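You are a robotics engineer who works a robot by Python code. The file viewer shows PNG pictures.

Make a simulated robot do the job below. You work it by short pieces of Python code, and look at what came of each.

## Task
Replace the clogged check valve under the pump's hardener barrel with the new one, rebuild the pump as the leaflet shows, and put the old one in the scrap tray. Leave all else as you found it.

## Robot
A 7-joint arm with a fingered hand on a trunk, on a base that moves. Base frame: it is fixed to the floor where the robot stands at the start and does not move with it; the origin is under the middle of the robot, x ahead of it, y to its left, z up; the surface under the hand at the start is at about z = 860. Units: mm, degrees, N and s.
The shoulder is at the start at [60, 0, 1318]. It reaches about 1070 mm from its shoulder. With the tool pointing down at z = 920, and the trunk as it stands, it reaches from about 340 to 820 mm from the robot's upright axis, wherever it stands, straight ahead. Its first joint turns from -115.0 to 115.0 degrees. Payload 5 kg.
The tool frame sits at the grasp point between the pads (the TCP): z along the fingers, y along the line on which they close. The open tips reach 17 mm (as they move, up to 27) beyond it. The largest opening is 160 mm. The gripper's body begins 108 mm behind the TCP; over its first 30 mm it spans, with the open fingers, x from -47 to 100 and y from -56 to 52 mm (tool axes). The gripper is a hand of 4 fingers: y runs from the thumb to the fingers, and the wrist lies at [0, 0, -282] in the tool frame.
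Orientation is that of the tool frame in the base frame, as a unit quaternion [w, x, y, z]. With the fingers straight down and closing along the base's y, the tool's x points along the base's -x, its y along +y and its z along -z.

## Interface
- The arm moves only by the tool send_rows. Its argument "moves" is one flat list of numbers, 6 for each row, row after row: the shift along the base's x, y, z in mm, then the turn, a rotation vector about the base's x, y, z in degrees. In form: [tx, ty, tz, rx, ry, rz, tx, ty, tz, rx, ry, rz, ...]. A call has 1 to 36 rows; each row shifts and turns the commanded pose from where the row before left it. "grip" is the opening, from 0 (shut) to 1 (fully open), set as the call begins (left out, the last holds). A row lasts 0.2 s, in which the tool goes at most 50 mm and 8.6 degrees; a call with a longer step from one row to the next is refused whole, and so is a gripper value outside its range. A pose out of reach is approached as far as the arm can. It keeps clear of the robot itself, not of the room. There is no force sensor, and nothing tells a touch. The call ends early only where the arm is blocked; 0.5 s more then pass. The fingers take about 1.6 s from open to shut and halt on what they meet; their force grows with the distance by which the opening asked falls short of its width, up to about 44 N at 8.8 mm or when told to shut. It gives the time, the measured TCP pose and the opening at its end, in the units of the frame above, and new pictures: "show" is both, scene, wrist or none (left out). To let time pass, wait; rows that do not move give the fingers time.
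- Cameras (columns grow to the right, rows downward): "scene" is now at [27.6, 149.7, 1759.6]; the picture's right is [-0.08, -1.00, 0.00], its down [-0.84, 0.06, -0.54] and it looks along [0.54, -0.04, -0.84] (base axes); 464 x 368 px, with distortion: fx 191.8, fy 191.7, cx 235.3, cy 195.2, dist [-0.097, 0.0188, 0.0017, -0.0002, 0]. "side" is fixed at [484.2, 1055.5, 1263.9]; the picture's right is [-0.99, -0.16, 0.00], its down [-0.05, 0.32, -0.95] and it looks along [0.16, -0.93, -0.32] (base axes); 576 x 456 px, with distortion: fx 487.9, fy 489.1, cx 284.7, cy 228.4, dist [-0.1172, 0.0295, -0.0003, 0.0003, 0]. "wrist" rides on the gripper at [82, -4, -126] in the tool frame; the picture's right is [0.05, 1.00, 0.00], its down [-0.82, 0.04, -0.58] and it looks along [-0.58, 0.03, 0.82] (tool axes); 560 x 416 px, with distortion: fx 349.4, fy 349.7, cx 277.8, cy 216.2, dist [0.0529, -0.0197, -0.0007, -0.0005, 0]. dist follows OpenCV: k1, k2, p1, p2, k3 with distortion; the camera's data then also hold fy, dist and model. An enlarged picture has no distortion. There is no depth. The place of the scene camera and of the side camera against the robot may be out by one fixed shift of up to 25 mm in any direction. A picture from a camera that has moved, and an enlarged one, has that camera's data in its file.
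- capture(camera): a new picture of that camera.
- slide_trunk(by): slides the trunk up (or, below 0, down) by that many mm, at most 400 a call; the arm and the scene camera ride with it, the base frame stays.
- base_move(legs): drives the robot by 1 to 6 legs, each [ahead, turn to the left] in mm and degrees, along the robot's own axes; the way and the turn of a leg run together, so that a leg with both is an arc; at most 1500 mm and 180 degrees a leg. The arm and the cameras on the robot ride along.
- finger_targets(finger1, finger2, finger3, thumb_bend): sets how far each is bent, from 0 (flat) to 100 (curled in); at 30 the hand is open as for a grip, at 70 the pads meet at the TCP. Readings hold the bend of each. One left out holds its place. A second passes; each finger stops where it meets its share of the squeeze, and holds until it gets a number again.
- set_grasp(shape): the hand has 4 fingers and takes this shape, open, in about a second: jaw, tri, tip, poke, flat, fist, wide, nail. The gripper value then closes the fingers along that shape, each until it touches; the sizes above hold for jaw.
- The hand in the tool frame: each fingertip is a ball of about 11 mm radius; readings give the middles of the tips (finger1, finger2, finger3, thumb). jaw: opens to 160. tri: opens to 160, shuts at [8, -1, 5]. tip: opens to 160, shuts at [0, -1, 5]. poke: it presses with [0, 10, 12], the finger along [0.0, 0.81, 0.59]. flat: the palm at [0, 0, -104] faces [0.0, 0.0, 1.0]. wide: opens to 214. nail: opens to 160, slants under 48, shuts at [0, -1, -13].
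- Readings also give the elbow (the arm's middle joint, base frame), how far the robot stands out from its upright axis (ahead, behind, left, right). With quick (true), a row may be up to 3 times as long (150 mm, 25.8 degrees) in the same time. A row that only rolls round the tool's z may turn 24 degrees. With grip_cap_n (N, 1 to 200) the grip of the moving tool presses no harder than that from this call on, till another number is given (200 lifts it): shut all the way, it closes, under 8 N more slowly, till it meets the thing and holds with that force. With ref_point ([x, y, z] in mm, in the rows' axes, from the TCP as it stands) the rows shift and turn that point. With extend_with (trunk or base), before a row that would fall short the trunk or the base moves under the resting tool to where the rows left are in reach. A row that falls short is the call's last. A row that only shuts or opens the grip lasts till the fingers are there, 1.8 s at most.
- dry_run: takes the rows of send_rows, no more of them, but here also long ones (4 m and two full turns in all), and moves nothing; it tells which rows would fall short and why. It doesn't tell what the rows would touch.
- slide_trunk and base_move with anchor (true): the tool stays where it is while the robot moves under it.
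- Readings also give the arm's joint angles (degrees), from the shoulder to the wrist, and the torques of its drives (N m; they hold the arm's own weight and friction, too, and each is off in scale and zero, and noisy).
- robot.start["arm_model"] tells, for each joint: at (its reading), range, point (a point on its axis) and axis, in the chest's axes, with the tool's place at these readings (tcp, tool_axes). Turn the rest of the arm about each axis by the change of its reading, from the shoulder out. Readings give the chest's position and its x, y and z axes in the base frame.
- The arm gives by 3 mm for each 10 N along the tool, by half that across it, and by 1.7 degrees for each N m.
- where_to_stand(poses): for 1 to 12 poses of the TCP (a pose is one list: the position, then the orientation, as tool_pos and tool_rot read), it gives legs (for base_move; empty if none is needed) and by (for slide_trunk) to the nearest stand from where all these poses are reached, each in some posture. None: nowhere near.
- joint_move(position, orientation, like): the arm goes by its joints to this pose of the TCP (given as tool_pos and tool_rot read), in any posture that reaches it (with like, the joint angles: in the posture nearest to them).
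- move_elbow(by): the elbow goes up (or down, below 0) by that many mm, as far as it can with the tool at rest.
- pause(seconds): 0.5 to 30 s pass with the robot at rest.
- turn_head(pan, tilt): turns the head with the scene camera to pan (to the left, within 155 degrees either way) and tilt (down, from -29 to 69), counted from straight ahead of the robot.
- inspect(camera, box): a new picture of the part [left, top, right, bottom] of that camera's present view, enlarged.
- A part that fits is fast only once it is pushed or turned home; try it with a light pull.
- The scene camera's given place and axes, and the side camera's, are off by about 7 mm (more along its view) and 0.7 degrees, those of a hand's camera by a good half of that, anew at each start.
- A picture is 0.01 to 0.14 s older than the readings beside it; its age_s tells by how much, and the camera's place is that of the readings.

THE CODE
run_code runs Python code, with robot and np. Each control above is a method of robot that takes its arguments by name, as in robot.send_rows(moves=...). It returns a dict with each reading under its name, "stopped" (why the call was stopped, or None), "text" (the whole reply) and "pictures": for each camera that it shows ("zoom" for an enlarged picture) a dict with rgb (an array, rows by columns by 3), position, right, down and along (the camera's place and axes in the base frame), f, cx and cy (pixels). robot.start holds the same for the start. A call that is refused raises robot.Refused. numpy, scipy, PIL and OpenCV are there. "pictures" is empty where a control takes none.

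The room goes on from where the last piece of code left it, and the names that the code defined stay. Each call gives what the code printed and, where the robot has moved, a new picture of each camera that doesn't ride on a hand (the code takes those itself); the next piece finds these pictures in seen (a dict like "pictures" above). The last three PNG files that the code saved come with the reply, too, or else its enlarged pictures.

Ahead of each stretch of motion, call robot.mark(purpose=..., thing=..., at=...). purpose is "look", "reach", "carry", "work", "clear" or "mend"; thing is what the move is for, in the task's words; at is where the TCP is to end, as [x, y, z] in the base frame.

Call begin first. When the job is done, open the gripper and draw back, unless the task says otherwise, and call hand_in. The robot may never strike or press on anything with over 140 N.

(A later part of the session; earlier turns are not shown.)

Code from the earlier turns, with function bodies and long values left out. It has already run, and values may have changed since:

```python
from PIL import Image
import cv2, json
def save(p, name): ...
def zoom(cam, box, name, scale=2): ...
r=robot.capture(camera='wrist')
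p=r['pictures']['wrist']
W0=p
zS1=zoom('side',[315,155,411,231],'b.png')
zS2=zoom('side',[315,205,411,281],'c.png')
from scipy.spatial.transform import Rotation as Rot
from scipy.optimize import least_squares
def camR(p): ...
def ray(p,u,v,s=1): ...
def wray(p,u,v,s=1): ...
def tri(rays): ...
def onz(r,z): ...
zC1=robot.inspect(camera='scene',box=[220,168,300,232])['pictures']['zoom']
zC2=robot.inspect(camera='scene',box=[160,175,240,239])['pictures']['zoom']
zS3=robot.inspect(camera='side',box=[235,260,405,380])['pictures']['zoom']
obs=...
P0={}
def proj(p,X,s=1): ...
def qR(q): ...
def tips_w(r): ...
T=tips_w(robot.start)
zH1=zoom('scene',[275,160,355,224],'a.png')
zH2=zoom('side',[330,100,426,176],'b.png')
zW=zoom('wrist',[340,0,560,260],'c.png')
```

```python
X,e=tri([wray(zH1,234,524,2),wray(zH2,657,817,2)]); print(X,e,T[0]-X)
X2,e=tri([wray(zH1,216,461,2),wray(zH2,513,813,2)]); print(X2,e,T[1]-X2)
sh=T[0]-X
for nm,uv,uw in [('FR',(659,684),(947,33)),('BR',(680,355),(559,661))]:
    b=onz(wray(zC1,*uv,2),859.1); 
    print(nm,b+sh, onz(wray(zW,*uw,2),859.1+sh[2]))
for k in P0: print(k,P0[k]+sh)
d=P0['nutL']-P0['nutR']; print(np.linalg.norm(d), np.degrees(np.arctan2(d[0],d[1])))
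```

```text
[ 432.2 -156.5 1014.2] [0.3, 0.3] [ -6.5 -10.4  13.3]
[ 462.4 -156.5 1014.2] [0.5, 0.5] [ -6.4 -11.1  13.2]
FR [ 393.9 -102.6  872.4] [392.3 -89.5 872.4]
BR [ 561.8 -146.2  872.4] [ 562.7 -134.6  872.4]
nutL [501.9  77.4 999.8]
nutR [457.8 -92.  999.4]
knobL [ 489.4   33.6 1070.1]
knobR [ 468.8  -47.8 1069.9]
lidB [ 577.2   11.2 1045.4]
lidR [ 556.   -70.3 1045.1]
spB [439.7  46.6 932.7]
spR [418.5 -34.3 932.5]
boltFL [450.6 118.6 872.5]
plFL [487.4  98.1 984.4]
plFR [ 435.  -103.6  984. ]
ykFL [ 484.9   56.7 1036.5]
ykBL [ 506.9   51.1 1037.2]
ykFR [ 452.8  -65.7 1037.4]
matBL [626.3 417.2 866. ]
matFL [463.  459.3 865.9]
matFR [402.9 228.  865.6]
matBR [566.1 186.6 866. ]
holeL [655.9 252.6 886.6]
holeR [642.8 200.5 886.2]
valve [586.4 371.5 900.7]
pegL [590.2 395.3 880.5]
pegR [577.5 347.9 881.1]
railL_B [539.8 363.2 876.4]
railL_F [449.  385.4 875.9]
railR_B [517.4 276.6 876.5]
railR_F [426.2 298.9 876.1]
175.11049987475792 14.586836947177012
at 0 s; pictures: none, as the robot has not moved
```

```python
def overlay_balls(p,Xs,rad,name,s=2):
    im=cv2.resize(p['rgb'],None,fx=s,fy=s,interpolation=cv2.INTER_CUBIC).copy()
    o=np.array(p['position'])
    for X in Xs:
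        d=X-o; D=np.linalg.norm(d); d/=D
        a=np.cross(d,[0.3,0.5,0.1]); a/=np.linalg.norm(a); b=np.cross(d,a)
        rr=rad*D/np.sqrt(D*D-rad*rad)
        pts=np.array([X+rr*(np.cos(t)*a+np.sin(t)*b) for t in np.linspace(0,2*np.pi,40)])
        uv=proj(p,pts,s)
        cv2.polylines(im,[np.int32(uv*16)],True,(0,255,0),1,cv2.LINE_AA,4)
    Image.fromarray(im).save(name)
overlay_balls(W0,T,11,'a.png')
overlay_balls(zH1,T-sh,11,'b.png')
overlay_balls(zH2,T-sh,11,'c.png')
```

```text
at 0 s; pictures: a.png, b.png, c.png
```

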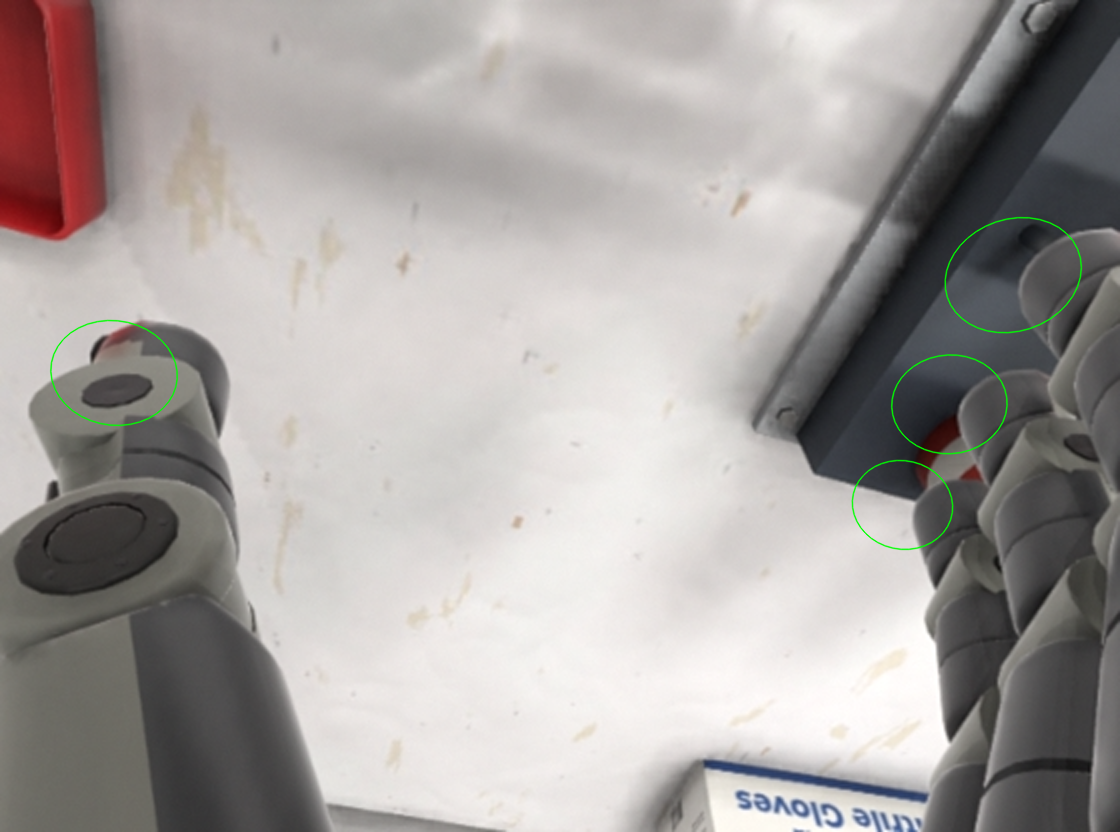

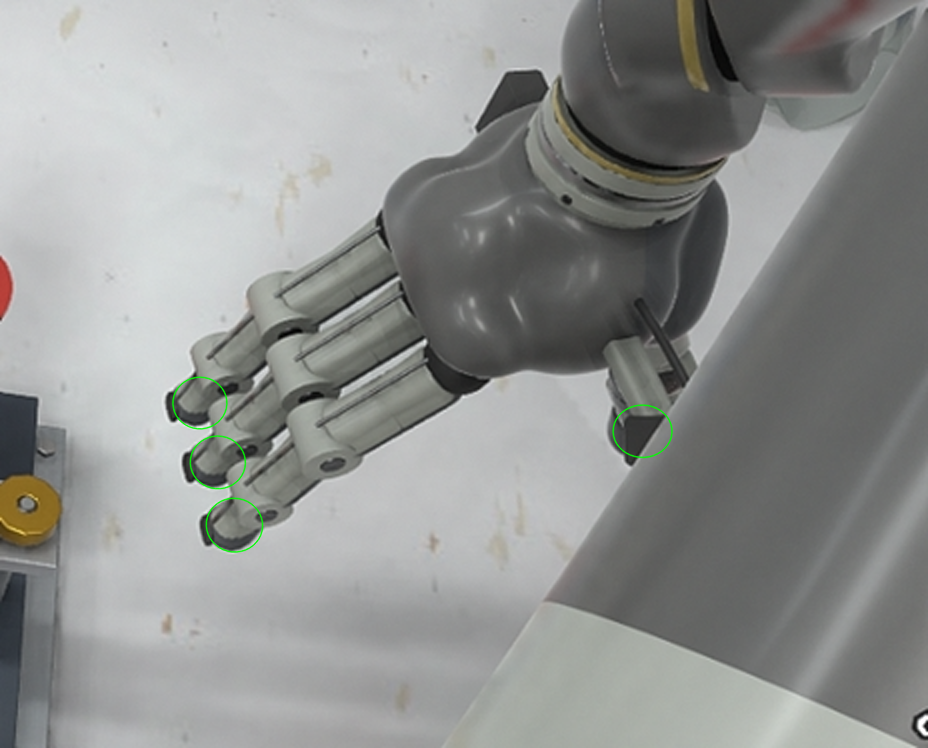

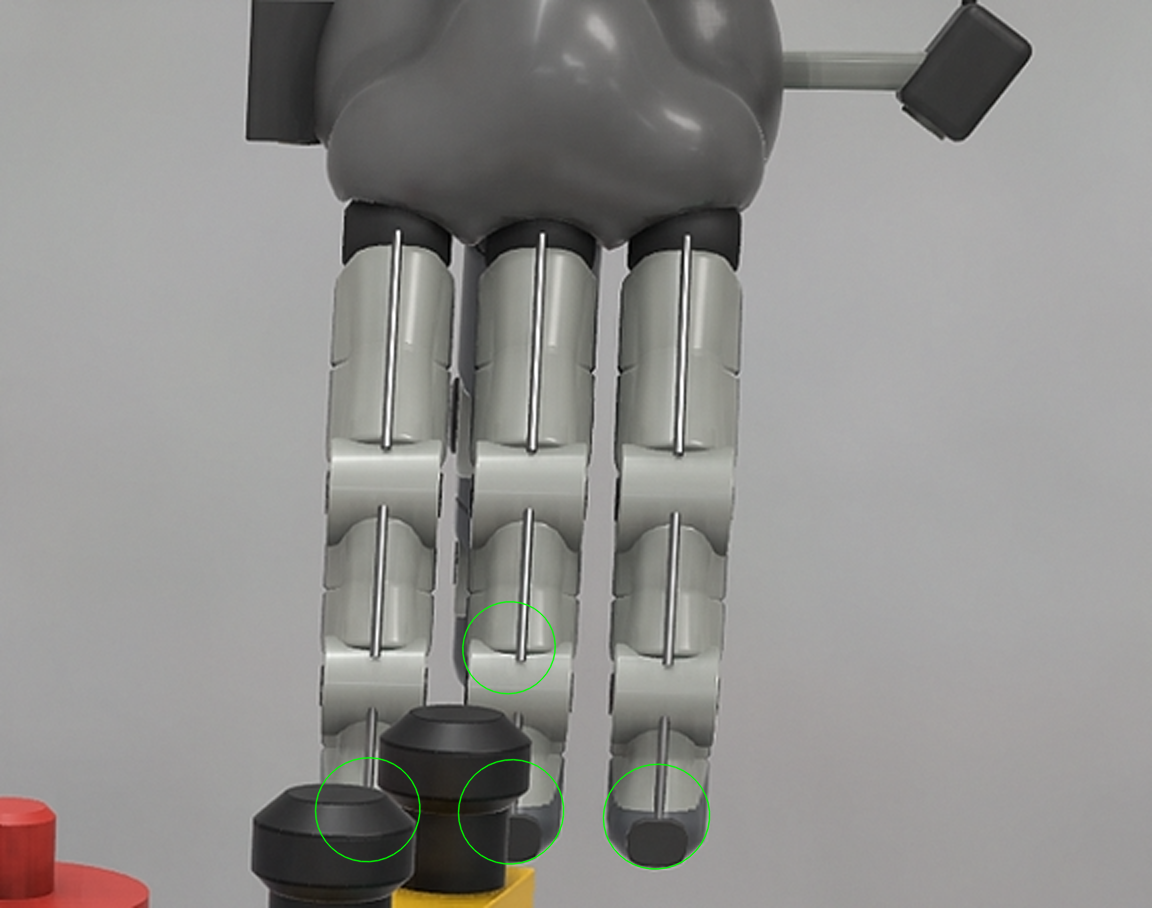

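```python
YAW=-14.6
O=np.array([479.6,-7.2,0.])
Rp=Rot.from_euler('z',YAW,degrees=True).as_matrix()
def PW(a,b,z): return O+Rp@np.array([a,b,z],float)
def WP(X): return Rp.T@(np.array(X,float)-O)
R0=np.diag([-1.,1.,-1.])
def RT(psi,tilt=0):
    # psi about z from pump frame; tilt: hand leans to the front (about pump b)
    return Rp@Rot.from_euler('y',-tilt,degrees=True).as_matrix()@Rot.from_euler('z',psi,degrees=True).as_matrix()@R0
cmd={'p':np.array([456.2,-255.7,1035.0]),'R':R0.copy()}
def plan(wps,v=45,w=8.0,blend=25,start=None,ease=True):
    st=start or cmd
    P=[st['p']]+[np.array(x[0],float) for x in wps]; Rs=[st['R']]
    for x in wps: Rs.append(x[1] if x[1] is not None else Rs[-1])
    V=[x[2] if len(x)>2 else v for x in wps]
    def interp(i,t):
        rv=Rot.from_matrix(Rs[i+1]@Rs[i].T).as_rotvec()
        return P[i]+(P[i+1]-P[i])*t, Rot.from_rotvec(rv*t).as_matrix()@Rs[i]
    n=len(wps); L=[np.linalg.norm(P[i+1]-P[i]) for i in range(n)]
    bl=blend if hasattr(blend,'__len__') else [blend]*(n-1)
    S=[]
    for i in range(n):
        t0=0 if i==0 else min(bl[i-1]/max(L[i],1e-6),0.5); t1=1 if i==n-1 else 1-min(bl[i]/max(L[i],1e-6),0.5)
        for t in np.linspace(t0,t1,60): S.append(interp(i,t)+(V[i],))
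        if i<n-1:
            t2=min(bl[i]/max(L[i+1],1e-6),0.5)
            a,Ra=interp(i,t1); c,Rc=interp(i+1,t2); b,Rb=P[i+1],Rs[i+1]
            ra=Rot.from_matrix(Ra@Rb.T).as_rotvec(); rc=Rot.from_matrix(Rc@Rb.T).as_rotvec()
            for t in np.linspace(0,1,30):
                S.append(((1-t)**2*a+2*t*(1-t)*b+t*t*c, Rot.from_rotvec((1-t)**2*ra+t*t*rc).as_matrix()@Rb, V[i]*(1-t)+V[i+1]*t))
    Pp=np.array([s[0] for s in S]); RR=Rot.from_matrix(np.array([s[1] for s in S])); VV=np.array([s[2] for s in S])
    ds=np.linalg.norm(np.diff(Pp,axis=0),axis=1); dth=np.degrees((RR[1:]*RR[:-1].inv()).magnitude())
    dt=np.maximum(ds/VV[1:],dth/w)+1e-9; tt=np.r_[0,np.cumsum(dt)]; Tt=tt[-1]
    N=max(1,int(np.ceil(Tt+(1.0 if ease and Tt>1.5 else 0)-1e-6)))
    wt=np.ones(N)
    if ease and N>=3: wt[0]=0.55; wt[-1]=0.45
    ts=np.r_[0,np.cumsum(wt)]/wt.sum()*Tt
    from scipy.spatial.transform import Slerp
    Pi=np.array([np.interp(ts,tt,Pp[:,k]) for k in range(3)]).T
    Ri=Slerp(tt,RR)(np.clip(ts,0,Tt))
    rows=np.c_[np.diff(Pi,axis=0),np.degrees((Ri[1:]*Ri[:-1].inv()).as_rotvec())]
    return rows,{'p':P[-1].copy(),'R':Rs[-1].copy()}
def dry(wps,**k):
    rows,end=plan(wps,v=400,w=30,ease=False,**k)
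    r=robot.dry_run(moves=[float(x) for x in rows.ravel()]); print(len(rows),r['text']); return r
for k in P0: print(k,WP(P0[k]+sh))
dry([(PW(0,-42,1130),RT(90)),(PW(0,42,1060),None),(PW(0,0,985),None),(PW(0,0,1100),None),(PW(-60,330,900),None)])
dry([(PW(0,-42,1130),RT(90)),(PW(0,-87,1000),RT(90)),(PW(0,-87,1000),RT(150))])
dry([(PW(0,-42,1130),RT(-90)),(PW(0,-87,1000),RT(-150))])
```

```text
nutL [  0.3  87.5 999.8]
nutR [  0.3 -87.6 999.4]
knobL [  -0.8   42.  1070.1]
knobR [  -0.3  -42.  1069.9]
lidB [  89.8   42.4 1045.4]
lidR [  89.9  -41.8 1045.1]
spB [-52.2  42.  932.7]
spR [-52.3 -41.6 932.5]
boltFL [-59.8 114.5 872.5]
plFL [-19.  103.9 984.4]
plFR [ -18.8 -104.5  984. ]
ykFL [ -10.9   63.2 1036.5]
ykBL [  11.8   63.4 1037.2]
ykFR [ -11.2  -63.4 1037.4]
matBL [ 35.  447.6 866. ]
matFL [-133.7  447.3  865.9]
matFR [-133.5  208.3  865.6]
matBR [ 34.9 209.4 866. ]
holeL [105.1 295.9 886.6]
holeR [105.5 242.1 886.2]
valve [  7.9 393.4 900.7]
pegL [  5.6 417.4 880.5]
pegR [  5.2 368.4 881.1]
railL_B [-35.1 373.6 876.4]
railL_F [-128.6  372.2  875.9]
railR_B [-35.  284.1 876.5]
railR_F [-128.8  282.7  876.1]
5 every row is in reach
fingertips at the last pose, as now bent (base frame): [[410.0, 321.0, 893.0], [418.0, 350.0, 893.0], [425.0, 379.0, 893.0], [594.0, 304.0, 896.0]]
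5 would fall short: row 5 (row 5: joint 7 at its end (1 is at the shoulder); short by 1.0 mm and 22.0 degrees; another posture of the arm reaches the last pose; with extend_with the robot looks for a place from which the rows are in reach)
fingertips at the last pose, as now bent (base frame): [[416.0, -177.0, 993.0], [394.0, -156.0, 993.0], [373.0, -134.0, 993.0], [522.0, -26.0, 996.0]]
6 every row is in reach
fingertips at the last pose, as now bent (base frame): [[511.0, -170.0, 993.0], [482.0, -178.0, 993.0], [453.0, -186.0, 993.0], [433.0, -3.0, 996.0]]
at 0 s; pictures: scene, side
```

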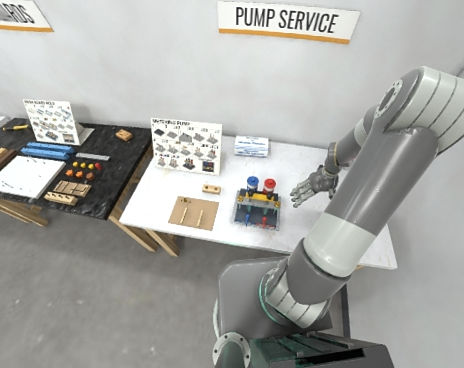

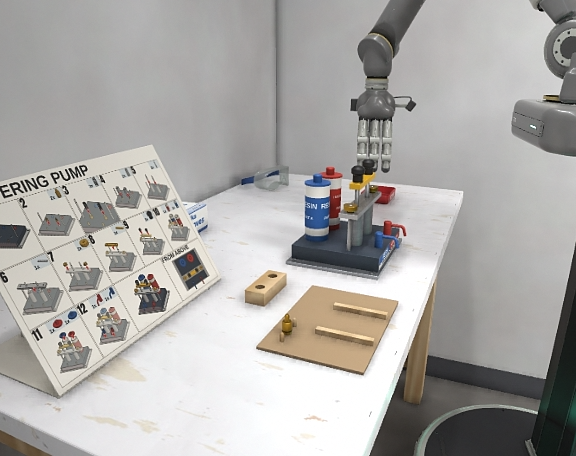

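```python
LOG=[]
last={'r':robot.start}
def report(r):
    p=np.array(r['tool_pos']); Rm=qR(r['tool_rot'])
    e=np.degrees(Rot.from_matrix(Rm@cmd['R'].T).as_rotvec())
    print('t',r['time'],'stop',r['stopped'],'pump',WP(p),'err(pump)',Rp.T@(p-cmd['p']),'rot',np.round(Rp.T@e,2).tolist(),'gap',r['finger_gap'])
    print('  tips',r['fingertips'],'bend',r['bend']); print('  q',r['joint angles'],'tau',r['joint torques'])
def send(rows,end,grip=None,cap=None,show=None,quiet=False,**kw):
    rows=np.array(rows,float).reshape(-1,6)
    for i in range(0,len(rows),36):
        a=dict(moves=[float(x) for x in rows[i:i+36].ravel()]); a.update(kw)
        if grip is not None and i==0: a['grip']=float(grip)
        if cap is not None and i==0: a['grip_cap_n']=float(cap)
        if show and i+36>=len(rows): a['show']=show
        r=robot.send_rows(**a); last['r']=r
        if r['stopped']:
            print('STOPPED',r['text']); break
    cmd.update(end); LOG.append((dict(cmd),{k:v for k,v in r.items() if k!='pictures'}))
    if not quiet: report(r)
    if r['stopped']: raise RuntimeError('stopped')
    return r
def go(wps,grip=None,cap=None,show=None,quiet=False,**k):
    rows,end=plan(wps,**k); return send(rows,end,grip,cap,show,quiet)
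def hand(grip,cap=None,show=None,quiet=False):
    return send(np.zeros((1,6)),dict(cmd),grip,cap,show,quiet)
def mark(purpose,thing,at): robot.mark(purpose=purpose,thing=thing,at=[round(float(x),1) for x in at])
PICS={}
def shot(name,cam='wrist',box=None,file=None,s=2):
    p=robot.capture(camera=cam)['pictures'][cam] if box is None else robot.inspect(camera=cam,box=[int(round(x)) for x in box])['pictures']['zoom']
    p=dict(p); p['cam']=cam; p['read']={k:v for k,v in last['r'].items() if k!='pictures'}; p['cmd']=dict(cmd); PICS[name]=p
    if file: Image.fromarray(cv2.resize(p['rgb'],None,fx=s,fy=s,interpolation=cv2.INTER_CUBIC)).save(file)
    return p
mark('reach','right knob of the pump',PW(0,-42,1062))
r=go([(np.array([458,-215,1125.]),RT(40)),(PW(0,-42,1125),RT(90))],grip=0.3,blend=40)
print(r['text'])
p=shot('w1',file='a.png'); print(p['position'],p['right'],p['down'],p['along'])
shot('s1','side',[290,70,440,230],'b.png'); shot('c1','scene',[215,140,315,230],'c.png');
```

```text
t 2.7 stop None pump [   0.9  -42.4 1125.7] err(pump) [ 0.9 -0.4  0.7] rot [-0.39, -0.13, -0.1] gap 46.1
  tips [[29.6, 34.1, 6.0], [-0.1, 34.6, 6.9], [-29.9, 34.0, 5.8], [-0.3, -34.1, 4.1]] bend [58.0, 58.0, 58.0, 59.0]
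  q [36.8, 16.1, 33.2, 126.5, -26.4, 47.4, -171.7] tau [0.46, -16.02, 2.88, -7.08, 0.19, -0.13, 0.36]
time: 2.7
tool_pos: [469.8, -48.5, 1125.7]
tool_rot: [-0.002, -0.611, 0.792, -0.003]
finger_gap: 46.1
shape: jaw
bend: [58.0, 58.0, 58.0, 59.0]
fingertips: [[29.6, 34.1, 6.0], [-0.1, 34.6, 6.9], [-29.9, 34.0, 5.8], [-0.3, -34.1, 4.1]]
joint angles: [36.8, 16.1, 33.2, 126.5, -26.4, 47.4, -171.7]
joint torques: [0.46, -16.02, 2.88, -7.08, 0.19, -0.13, 0.36]
elbow: [182.4, -66.3, 1681.3]
joints allow a turn about the tool's z of: [360.0, -20.0]
trunk travel left (down, up): [-927.0, 63.0]
robot x, y, heading: [-1.3, 2.3, -0.0]
stands out: [557.0, 302.0, 345.0, 345.0]
chest position: [0.7, 0.4, 1317.4]
chest axes: [[1.0, 0.0, 0.0], [0.0, 1.0, 0.0001], [0.0, -0.0001, 1.0]]
head pan, tilt: [-4.4, 57.1]
[ 452.5 -126.7 1252.2] [-1.   0.2 -0. ] [0.2 0.8 0.6] [ 0.1  0.6 -0.8]
at 3 s; pictures: scene, side, a.png, b.png, c.png
```

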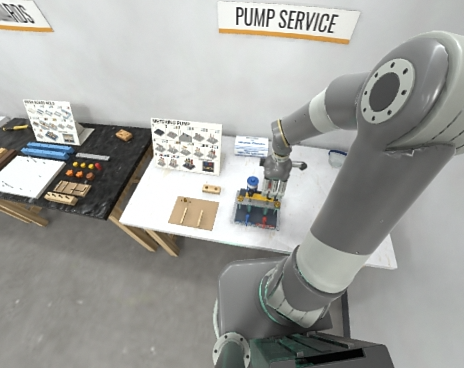

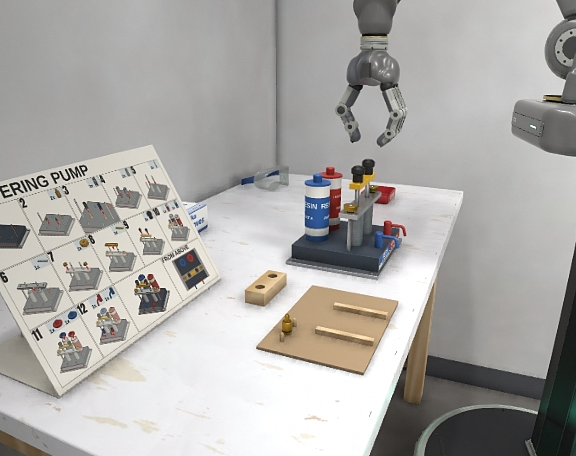

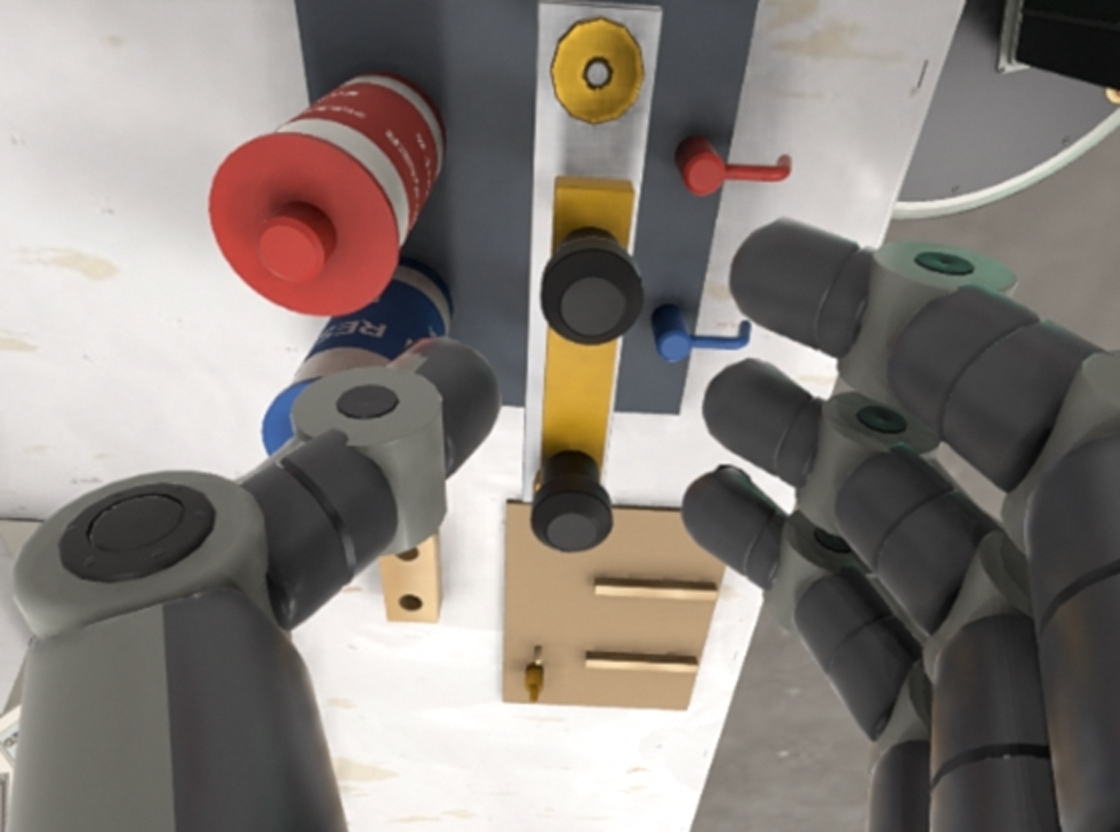

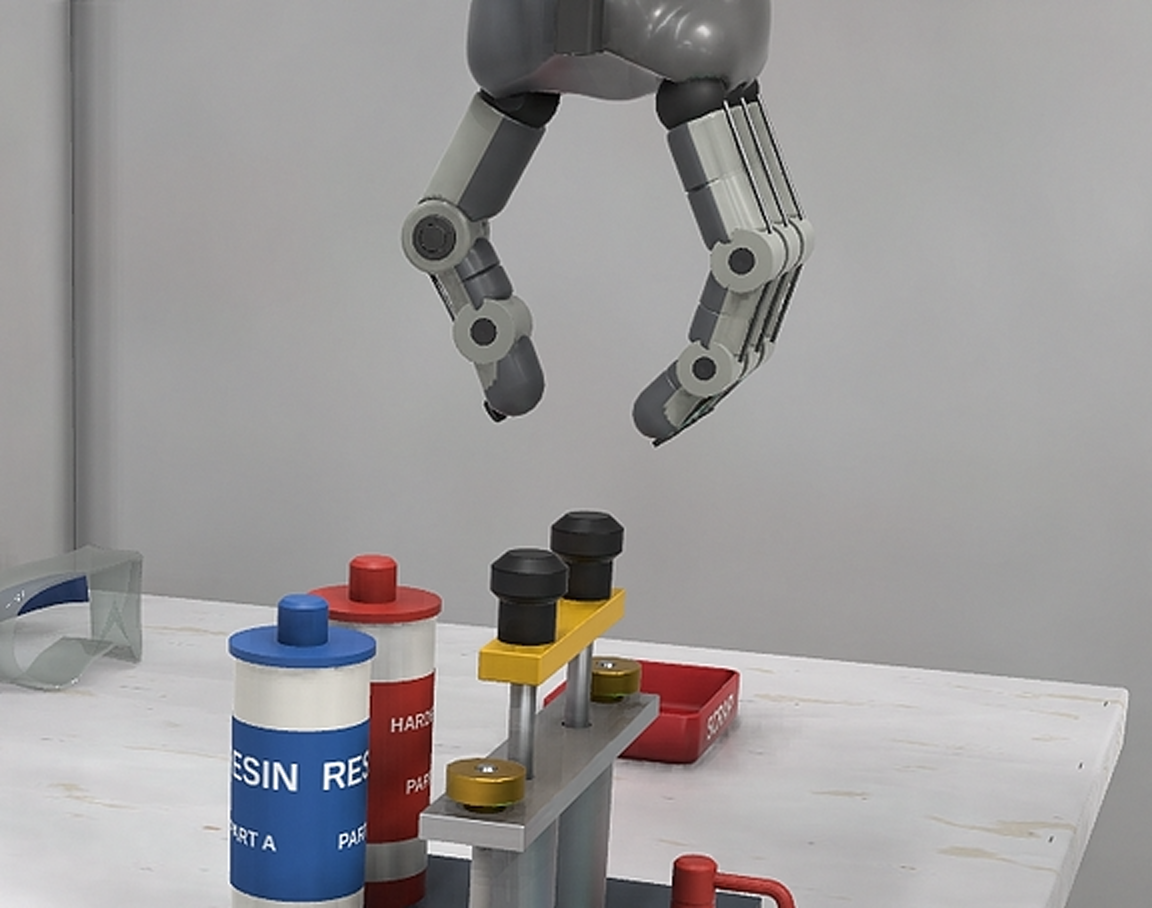

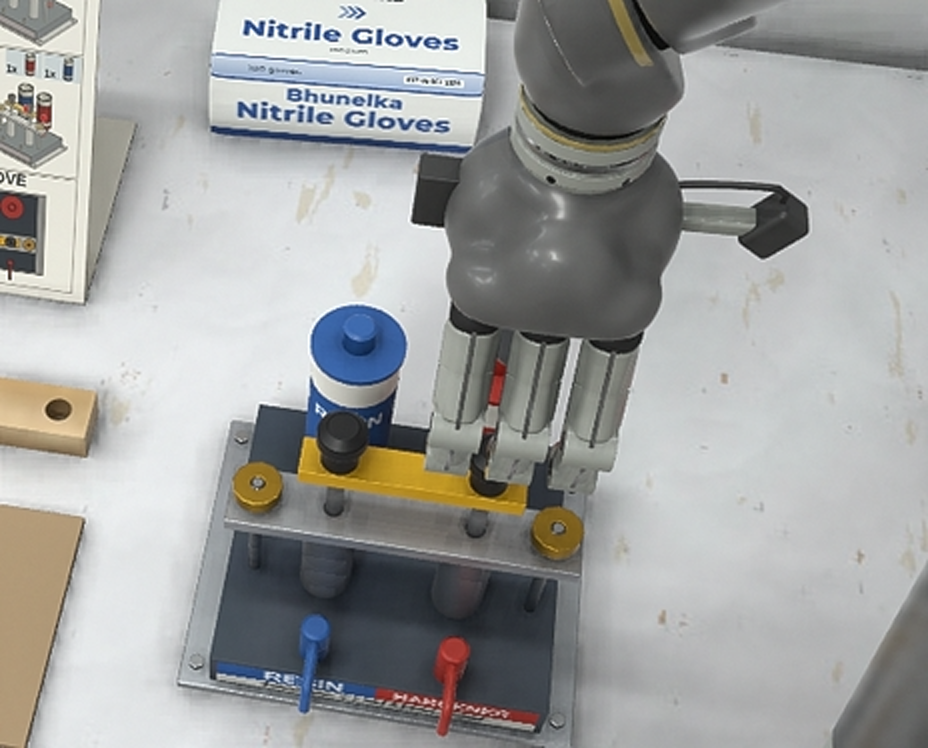

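```python
W0=dict(W0); W0['cam']='wrist'; W0['read']={k:v for k,v in robot.start.items() if k!='pictures'}; PICS['w0']=W0
for nm,p,c in [('zW',zW,'wrist'),('zC1',zC1,'scene'),('zC2',zC2,'scene'),('zS1',zS1,'side'),('zS2',zS2,'side'),('zS3',zS3,'side'),('zH1',zH1,'scene'),('zH2',zH2,'side')]:
    p=dict(p); p['cam']=c; p['read']=W0['read']; PICS[nm]=p
for k in ['w0','w1']:
    p=PICS[k]; Rm=qR(p['read']['tool_rot']); print(np.round(Rm.T@(p['position']-np.array(p['read']['tool_pos'])),2).tolist(), np.round(camR(p)@Rm,4).tolist())
shot('w1a','wrist',[230,0,410,134],'a.png'); shot('w1b','wrist',[200,100,440,280],'b.png'); shot('w1c','wrist',[180,230,380,380],'c.png');
```

```text
[81.75, -2.85, -125.73] [[0.0517, 0.9987, -0.0018], [-0.8132, 0.041, -0.5803], [-0.5795, 0.0314, 0.8143]]
[80.89, -3.4, -125.94] [[0.0534, 0.9985, -0.0003], [-0.8144, 0.0434, -0.5787], [-0.5779, 0.0313, 0.8155]]
at 3 s; pictures: a.png, b.png, c.png
```

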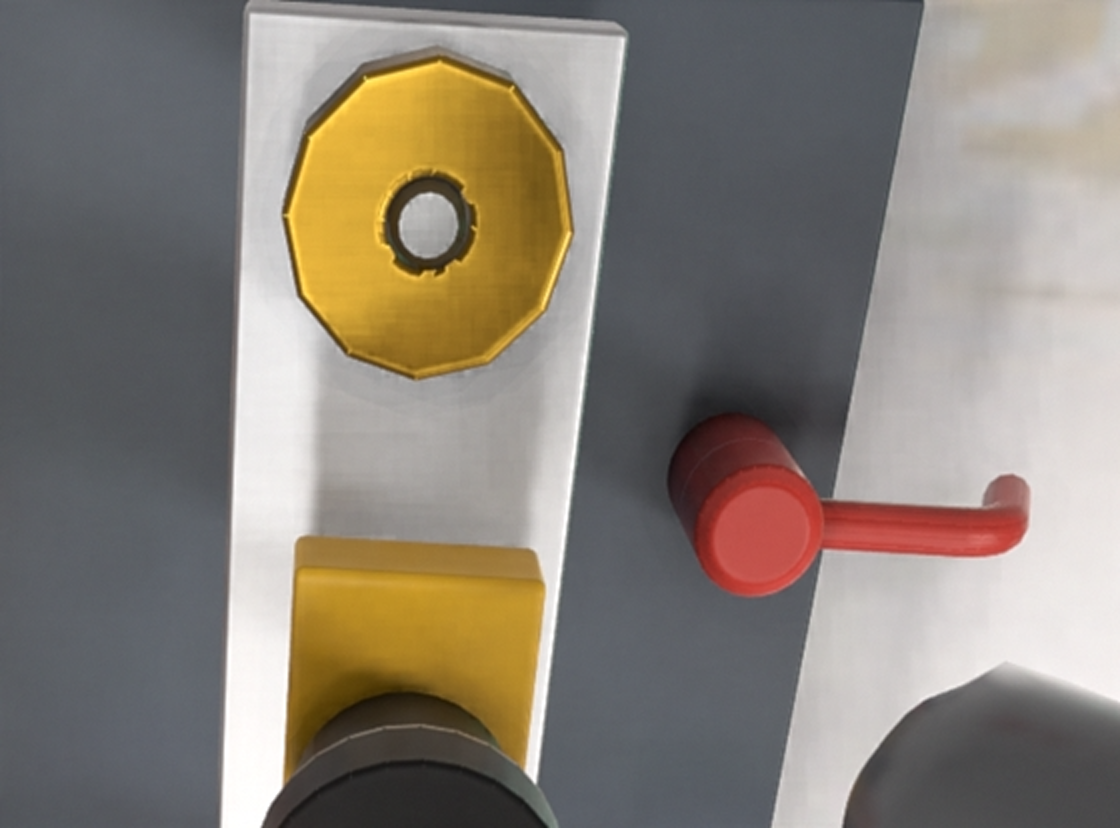

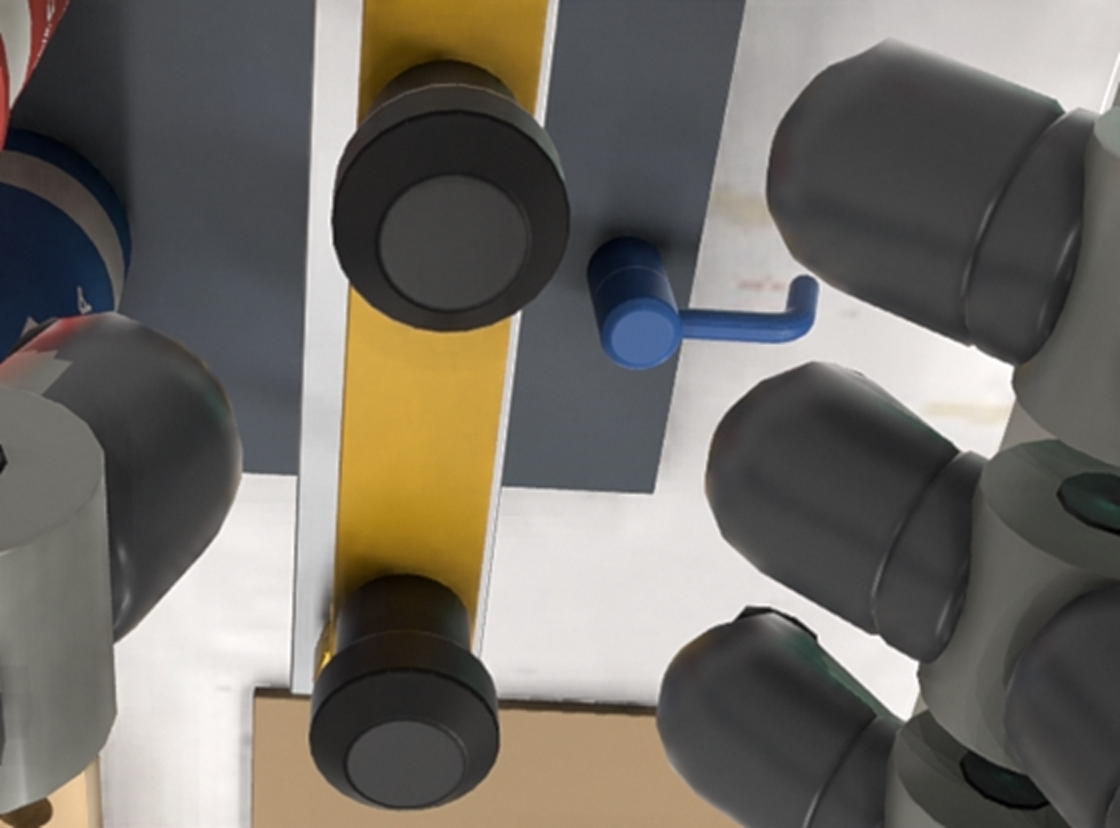

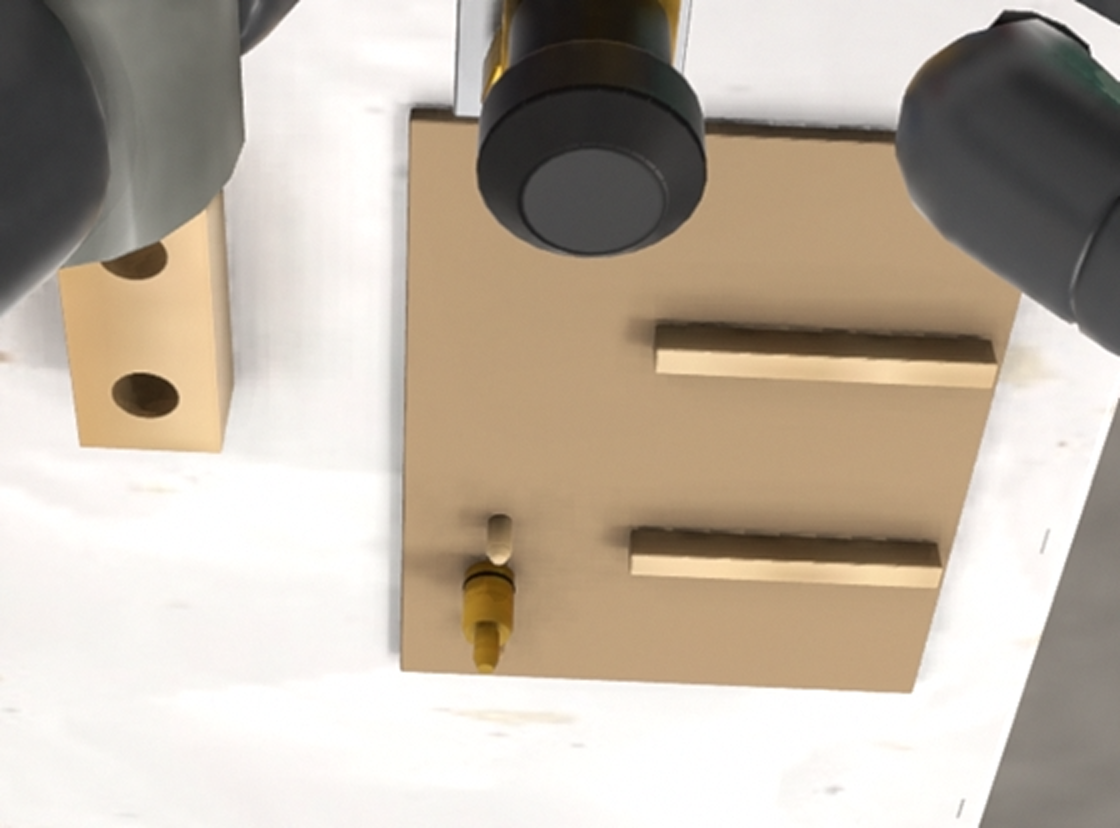

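```python
nm={id(zC1):'zC1',id(zC2):'zC2',id(zS1):'zS1',id(zS2):'zS2',id(zS3):'zS3'}
OBS=[(k,nm[id(p)],u,v) for k,l in obs.items() for p,u,v in l]
OBS+=[('nutR','w1a',428,225),('spR','w1a',760,539),('plFR','w1a',626,36),('ykFR','w1a',544,586),
('knobR','w1b',453,242),('knobL','w1b',405,764),('spB','w1b',641,336),('knobL','w1c',594,200),('lidR','w1',292,252),
('holeL','w1c',145,395),('holeR','w1c',134,257),('matBR','w1c',411,120),('matBL','w1c',401,670),('matFL','w1c',912,692),('valve','w1c',485,668),
('railR_B','w1c',656,362),('railR_F','w1c',994,376),('railL_B','w1c',631,567),('railL_F','w1c',940,578),('pegR','w1c',499,560),
('boltFR','zC1',659,684),('boltFR','zW',947,33),('boltBR','zC1',680,355),('boltBR','zW',559,661)]
# fingertip balls: (pic, tip xyz in tool frame, u, v)
FT=[('zH1',[30,89.5,6.5],234,524),('zH1',[0,89.5,6.5],216,461),('zH2',[30,89.5,6.5],657,817),('zH2',[0,89.5,6.5],513,813)]
MOUNT_T=np.array([82,-3.6,-125.9]); MOUNT_R=np.array([W0['right'],W0['down'],W0['along']])@R0   # camera axes in tool frame
CAL={'wrist':np.array([0,0,0,0,0,0.]),'scene':np.r_[sh,0,0,0],'side':np.r_[sh,0,0,0]}
def toolpose(p):
    # tool pose from the wrist picture's stated place
    Rm=camR(p).T@MOUNT_R; u,_,vt=np.linalg.svd(Rm); Rm=u@vt
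    return np.array(p['position'])-Rm@MOUNT_T, Rm
def cal(p,C=None):
    C=C or CAL; c=C[p['cam']]; q=dict(p); Rc=camR(p)
    if p['cam']=='wrist':
        _,Rm=toolpose(p); q['position']=p['position']+Rm@c[:3]; dR=Rot.from_rotvec(np.radians(Rm@c[3:])).as_matrix()
    else:
        q['position']=p['position']+c[:3]; dR=Rot.from_rotvec(np.radians(c[3:])).as_matrix()
    Rc=Rc@dR.T; q['right'],q['down'],q['along']=Rc; return q
PT={k:P0[k]+sh for k in P0}; PT['boltFR']=np.array([394,-102,872.]); PT['boltBR']=np.array([562,-146,872.])
def tipworld(p,t):
    if p['cam']=='wrist': tp,Rm=toolpose(p)
    else: tp,Rm=p.get('tp') or (np.array(p['read']['tool_pos']),qR(p['read']['tool_rot']))
    return tp+Rm@np.array(t,float)
PICS['zH1']['tp']=PICS['zH2']['tp']=toolpose(W0)
def BA(verbose=True):
    names=sorted({o[0] for o in OBS}); 
    for n in names:
        if n not in PT: PT[n]=tri([wray(cal(PICS[o[1]]),o[2],o[3],2) for o in OBS if o[0]==n])[0]
    x0=np.r_[CAL['wrist'],CAL['scene'],CAL['side'],np.concatenate([PT[n] for n in names])]
    def un(x): return {'wrist':x[:6],'scene':x[6:12],'side':x[12:18]},{n:x[18+3*i:21+3*i] for i,n in enumerate(names)}
    rays={i:ray(PICS[o[1]],o[2],o[3],2) for i,o in enumerate(OBS)}
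    def res(x,det=False):
        C,Pn=un(x); cp={k:cal(PICS[k],C) for k in {o[1] for o in OBS}|{f[0] for f in FT}}; out=[]; D=[]
        for i,(n,k,u,v) in enumerate(OBS):
            q=cp[k]; c=camR(q)@(Pn[n]-q['position']); e=(c[:2]-rays[i][:2]*c[2]); sg=np.hypot(0.25,c[2]/q['f']*0.8); out+=list(e/sg); D.append((n,k,np.round(e,2).tolist()))
        for k,t,u,v in FT:
            q=cp[k]; c=camR(q)@(tipworld(PICS[k],t)-q['position']); e=(c[:2]-ray(PICS[k],u,v,2)[:2]*c[2]); out+=list(e/0.8); D.append(('tip',k,np.round(e,2).tolist()))
        out+=list(C['wrist'][:3]/8)+list(C['wrist'][3:]/0.5)+list(C['scene'][3:]/0.7)+list(C['side'][3:]/0.7)+list((C['scene'][:3]-C['side'][:3])/10)
        return D if det else np.array(out)
    s=least_squares(res,x0,loss='soft_l1'); C,Pn=un(s.x); CAL.update(C); PT.update(Pn)
    cov=np.linalg.pinv(s.jac.T@s.jac)
    print({k:np.round(v,2).tolist() for k,v in C.items()},'cost',round(s.cost,1)); print('sd',np.round(np.sqrt(np.diag(cov))[:18],2).tolist())
    if verbose:
        for d in res(s.x,True):
            if np.hypot(*d[2])>0.7: print(d)
BA()
for k in PT: print(k,WP(PT[k]))
def tipsW(p): 
    return np.array([tipworld(p,t) for t in p['read']['fingertips']])
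overlay_balls(cal(PICS['w1b']),tipsW(PICS['w1b']),11,'a.png')
overlay_balls(cal(PICS['w0']),tipsW(PICS['w0']),11,'b.png')
PICS['s1']['tp']=toolpose(PICS['w1']); overlay_balls(cal(PICS['s1']),tipsW(PICS['s1']),11,'c.png')
```

```text
{'wrist': [-0.68, -8.87, 2.97, 0.58, -0.11, -0.08], 'scene': [-3.03, -3.83, 21.55, -0.14, 0.41, -0.22], 'side': [-5.25, -2.82, 12.47, -0.12, 0.03, -0.03]} cost 10.6
sd [1.32, 1.5, 2.11, 0.33, 0.3, 0.31, 6.89, 5.76, 4.4, 0.3, 0.33, 0.31, 6.78, 8.9, 6.66, 0.31, 0.35, 0.31]
('knobL', 'zC1', [0.07, -2.23])
('knobR', 'zC1', [-0.06, -0.81])
('ykFR', 'zC1', [-0.08, 0.71])
('holeR', 'zC2', [-0.92, 0.34])
nutL [  0.5  90.1 999.8]
nutR [  0.5 -86.4 999.4]
knobL [   0.4   44.6 1071.1]
knobR [   0.3  -39.9 1070.7]
lidB [  90.5   44.5 1045.6]
lidR [  90.4  -40.2 1045.4]
spB [-52.3  43.8 932.2]
spR [-52.6 -39.9 932.3]
boltFL [-60.1 116.9 871.6]
plFL [-18.9 106.6 984.2]
plFR [ -19.2 -103.1  984.1]
ykFL [ -10.7   65.8 1036.7]
ykBL [  12.1   65.8 1037.4]
ykFR [ -11.3  -61.6 1037.6]
matBL [ 35.4 451.5 864.4]
matFL [-134.1  451.7  864.6]
matFR [-134.3  211.6  864.7]
matBR [ 35.2 212.  864.8]
holeL [105.9 298.7 885.2]
holeR [105.6 245.5 885.4]
valve [  8.4 397.  899.3]
pegL [  6.1 421.2 879.1]
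pegR [  5.6 371.7 879.6]
railL_B [-35.  377.6 875.3]
railL_F [-129.   376.6  875.3]
railR_B [-34.8 287.3 875.2]
railR_F [-129.2  286.6  875.2]
boltFR [ -59.6 -113.8  869.5]
boltBR [ 115.8 -113.9  869.5]
at 3 s; pictures: a.png, b.png, c.png
```

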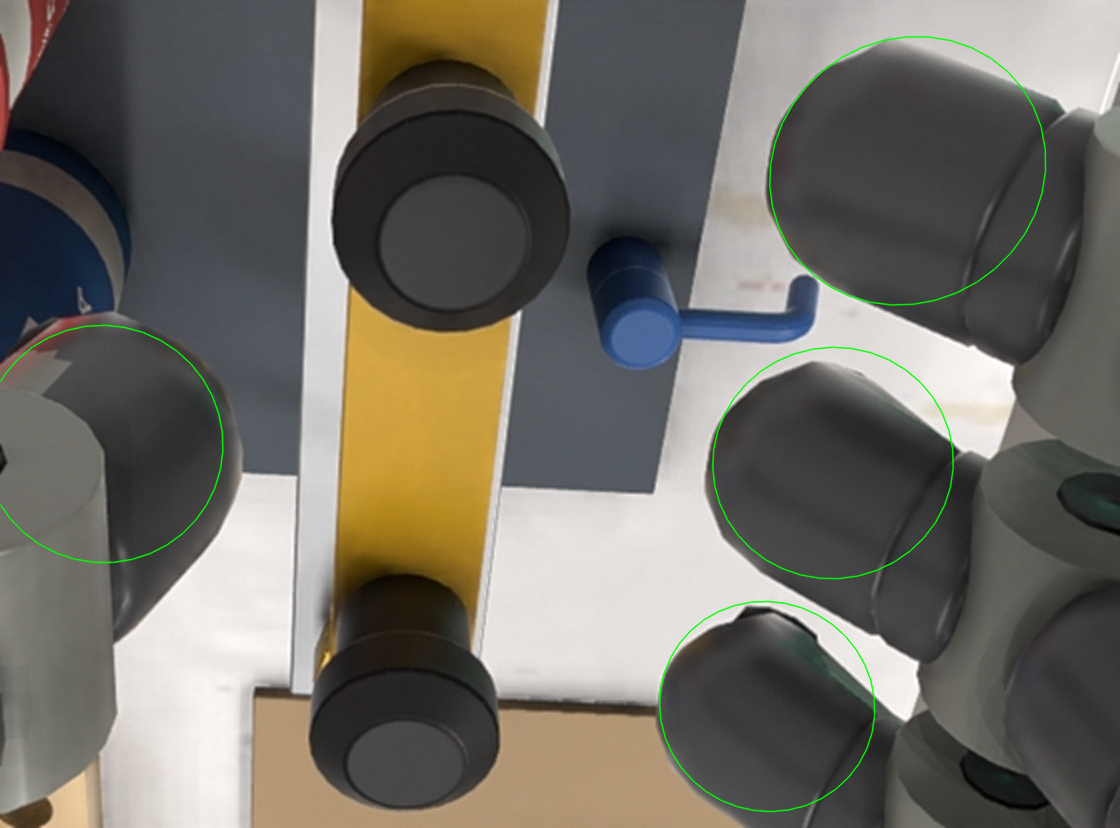

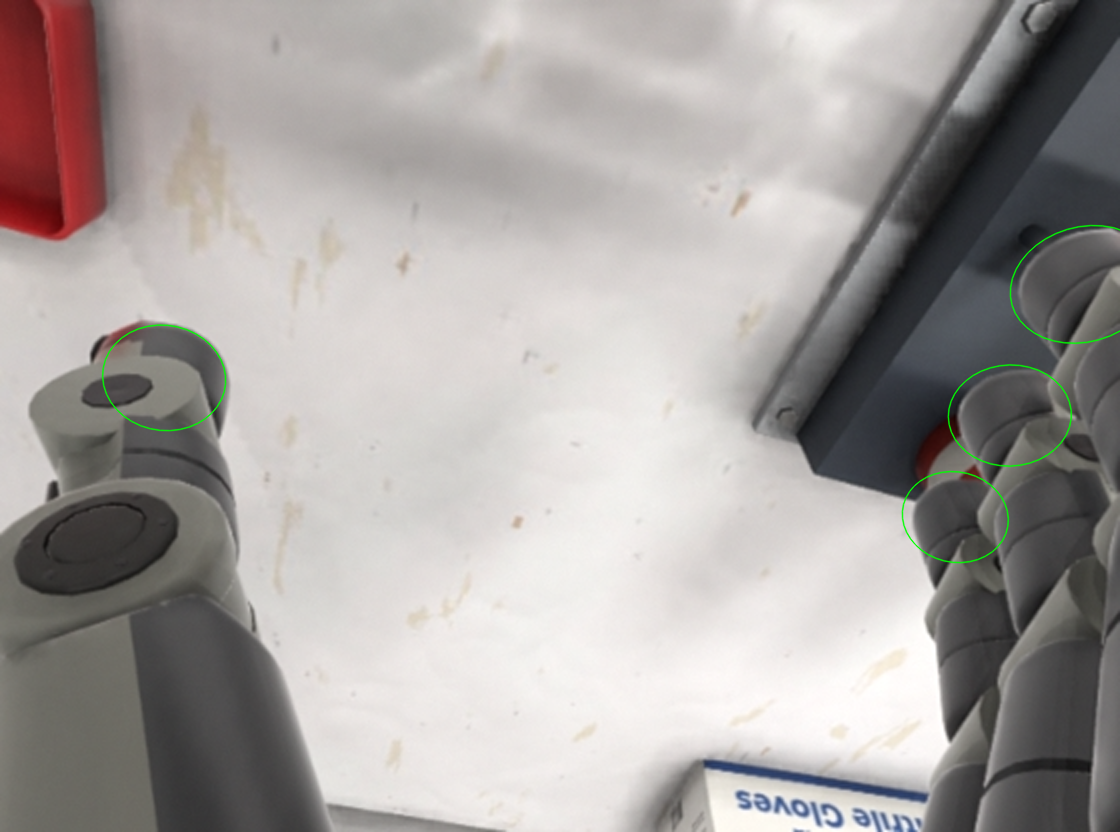

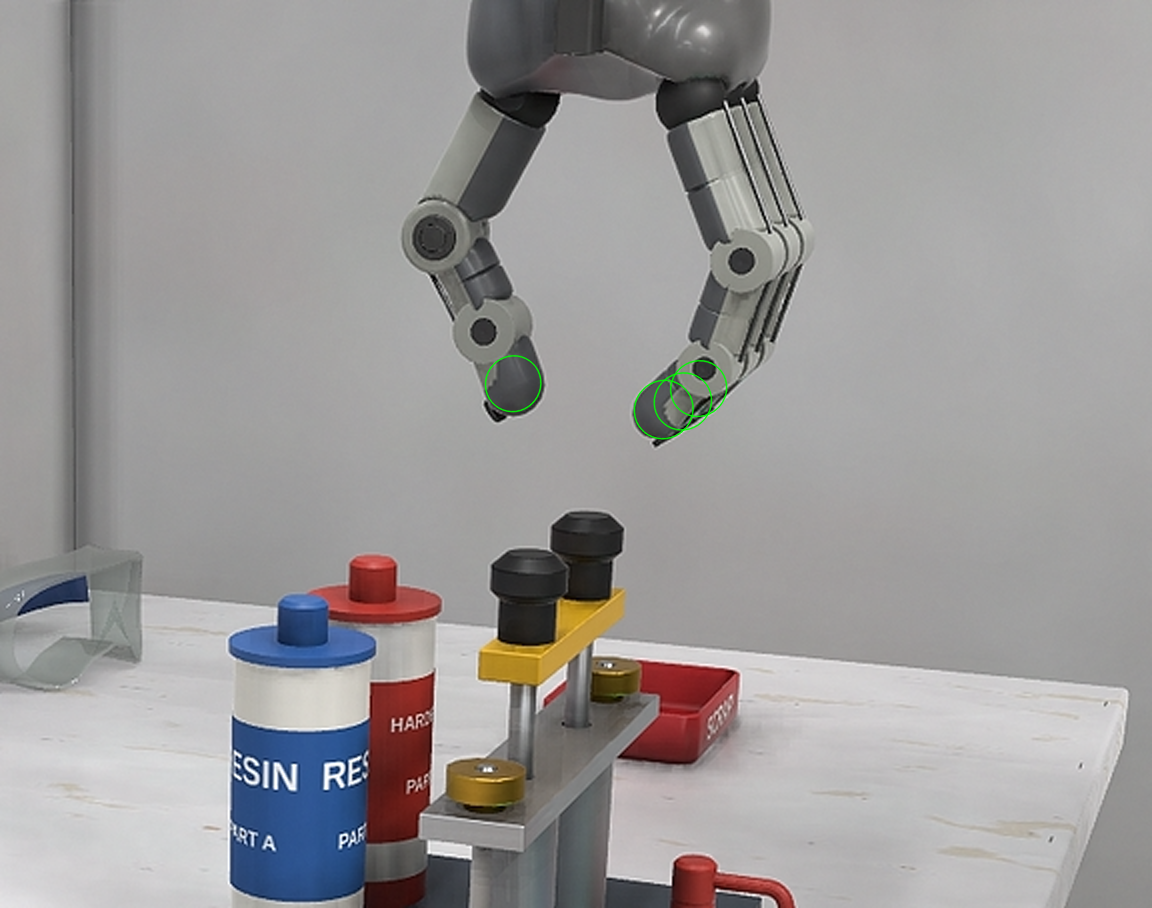

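```python
O=PW(0.4,2.1,0)
def state(tag=''):
    p=robot.capture(camera='wrist')['pictures']['wrist']; tp,Rm=toolpose(p)
    print(tag,'cam-derived TCP',WP(tp),'err',Rp.T@(tp-cmd['p']),'rot',np.round(Rp.T@np.degrees(Rot.from_matrix(Rm@cmd['R'].T).as_rotvec()),2).tolist()); return tp,Rm
state()
mark('reach','right knob of the pump',PW(0,-42.2,1064))
r=go([(PW(0,-42.2,1064),None)],v=30)
state()
shot('k1','wrist',[200,100,440,280],'a.png')
r=hand(0.1,cap=15)
state()
shot('k2','wrist',[200,100,440,280],'b.png'); shot('k2s','side',[315,135,411,211],'c.png');
```

```text
cam-derived TCP [   0.1  -43.4 1125.7] err [0.5 0.7 0.7] rot [-0.39, -0.1, -0.0]
t 4.0 stop None pump [   0.9  -42.5 1064.7] err(pump) [ 0.9 -0.3  0.7] rot [-0.23, -0.11, -0.03] gap 47.1
  tips [[29.6, 34.1, 6.0], [-0.1, 34.6, 6.9], [-29.9, 34.0, 5.8], [0.4, -36.1, 4.7]] bend [58.0, 58.0, 58.0, 58.0]
  q [32.2, 23.9, 28.9, 128.0, -31.5, 37.9, -161.9] tau [-0.46, -18.47, 2.04, -5.58, 0.07, -0.12, 0.39]
 cam-derived TCP [   1.2  -41.6 1064.1] err [1.2 0.6 0.1] rot [-0.34, -0.1, -0.18]
t 5.3 stop None pump [   1.2  -42.6 1064.5] err(pump) [ 1.2 -0.4  0.5] rot [-0.16, -0.02, -0.03] gap 22.0
  tips [[29.7, 14.5, 4.3], [-0.2, 26.4, 7.5], [-29.0, 14.7, 3.7], [-0.2, -21.3, 2.6]] bend [68.0, 62.0, 68.0, 65.0]
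  q [32.3, 24.0, 28.9, 127.9, -31.5, 38.0, -162.0] tau [0.3, -19.31, 2.78, -5.93, 0.15, 0.03, 0.33]
 cam-derived TCP [   1.4  -41.7 1063.9] err [ 1.4  0.5 -0.1] rot [-0.35, -0.01, -0.15]
at 5 s; pictures: scene, side, a.png, b.png, c.png
```

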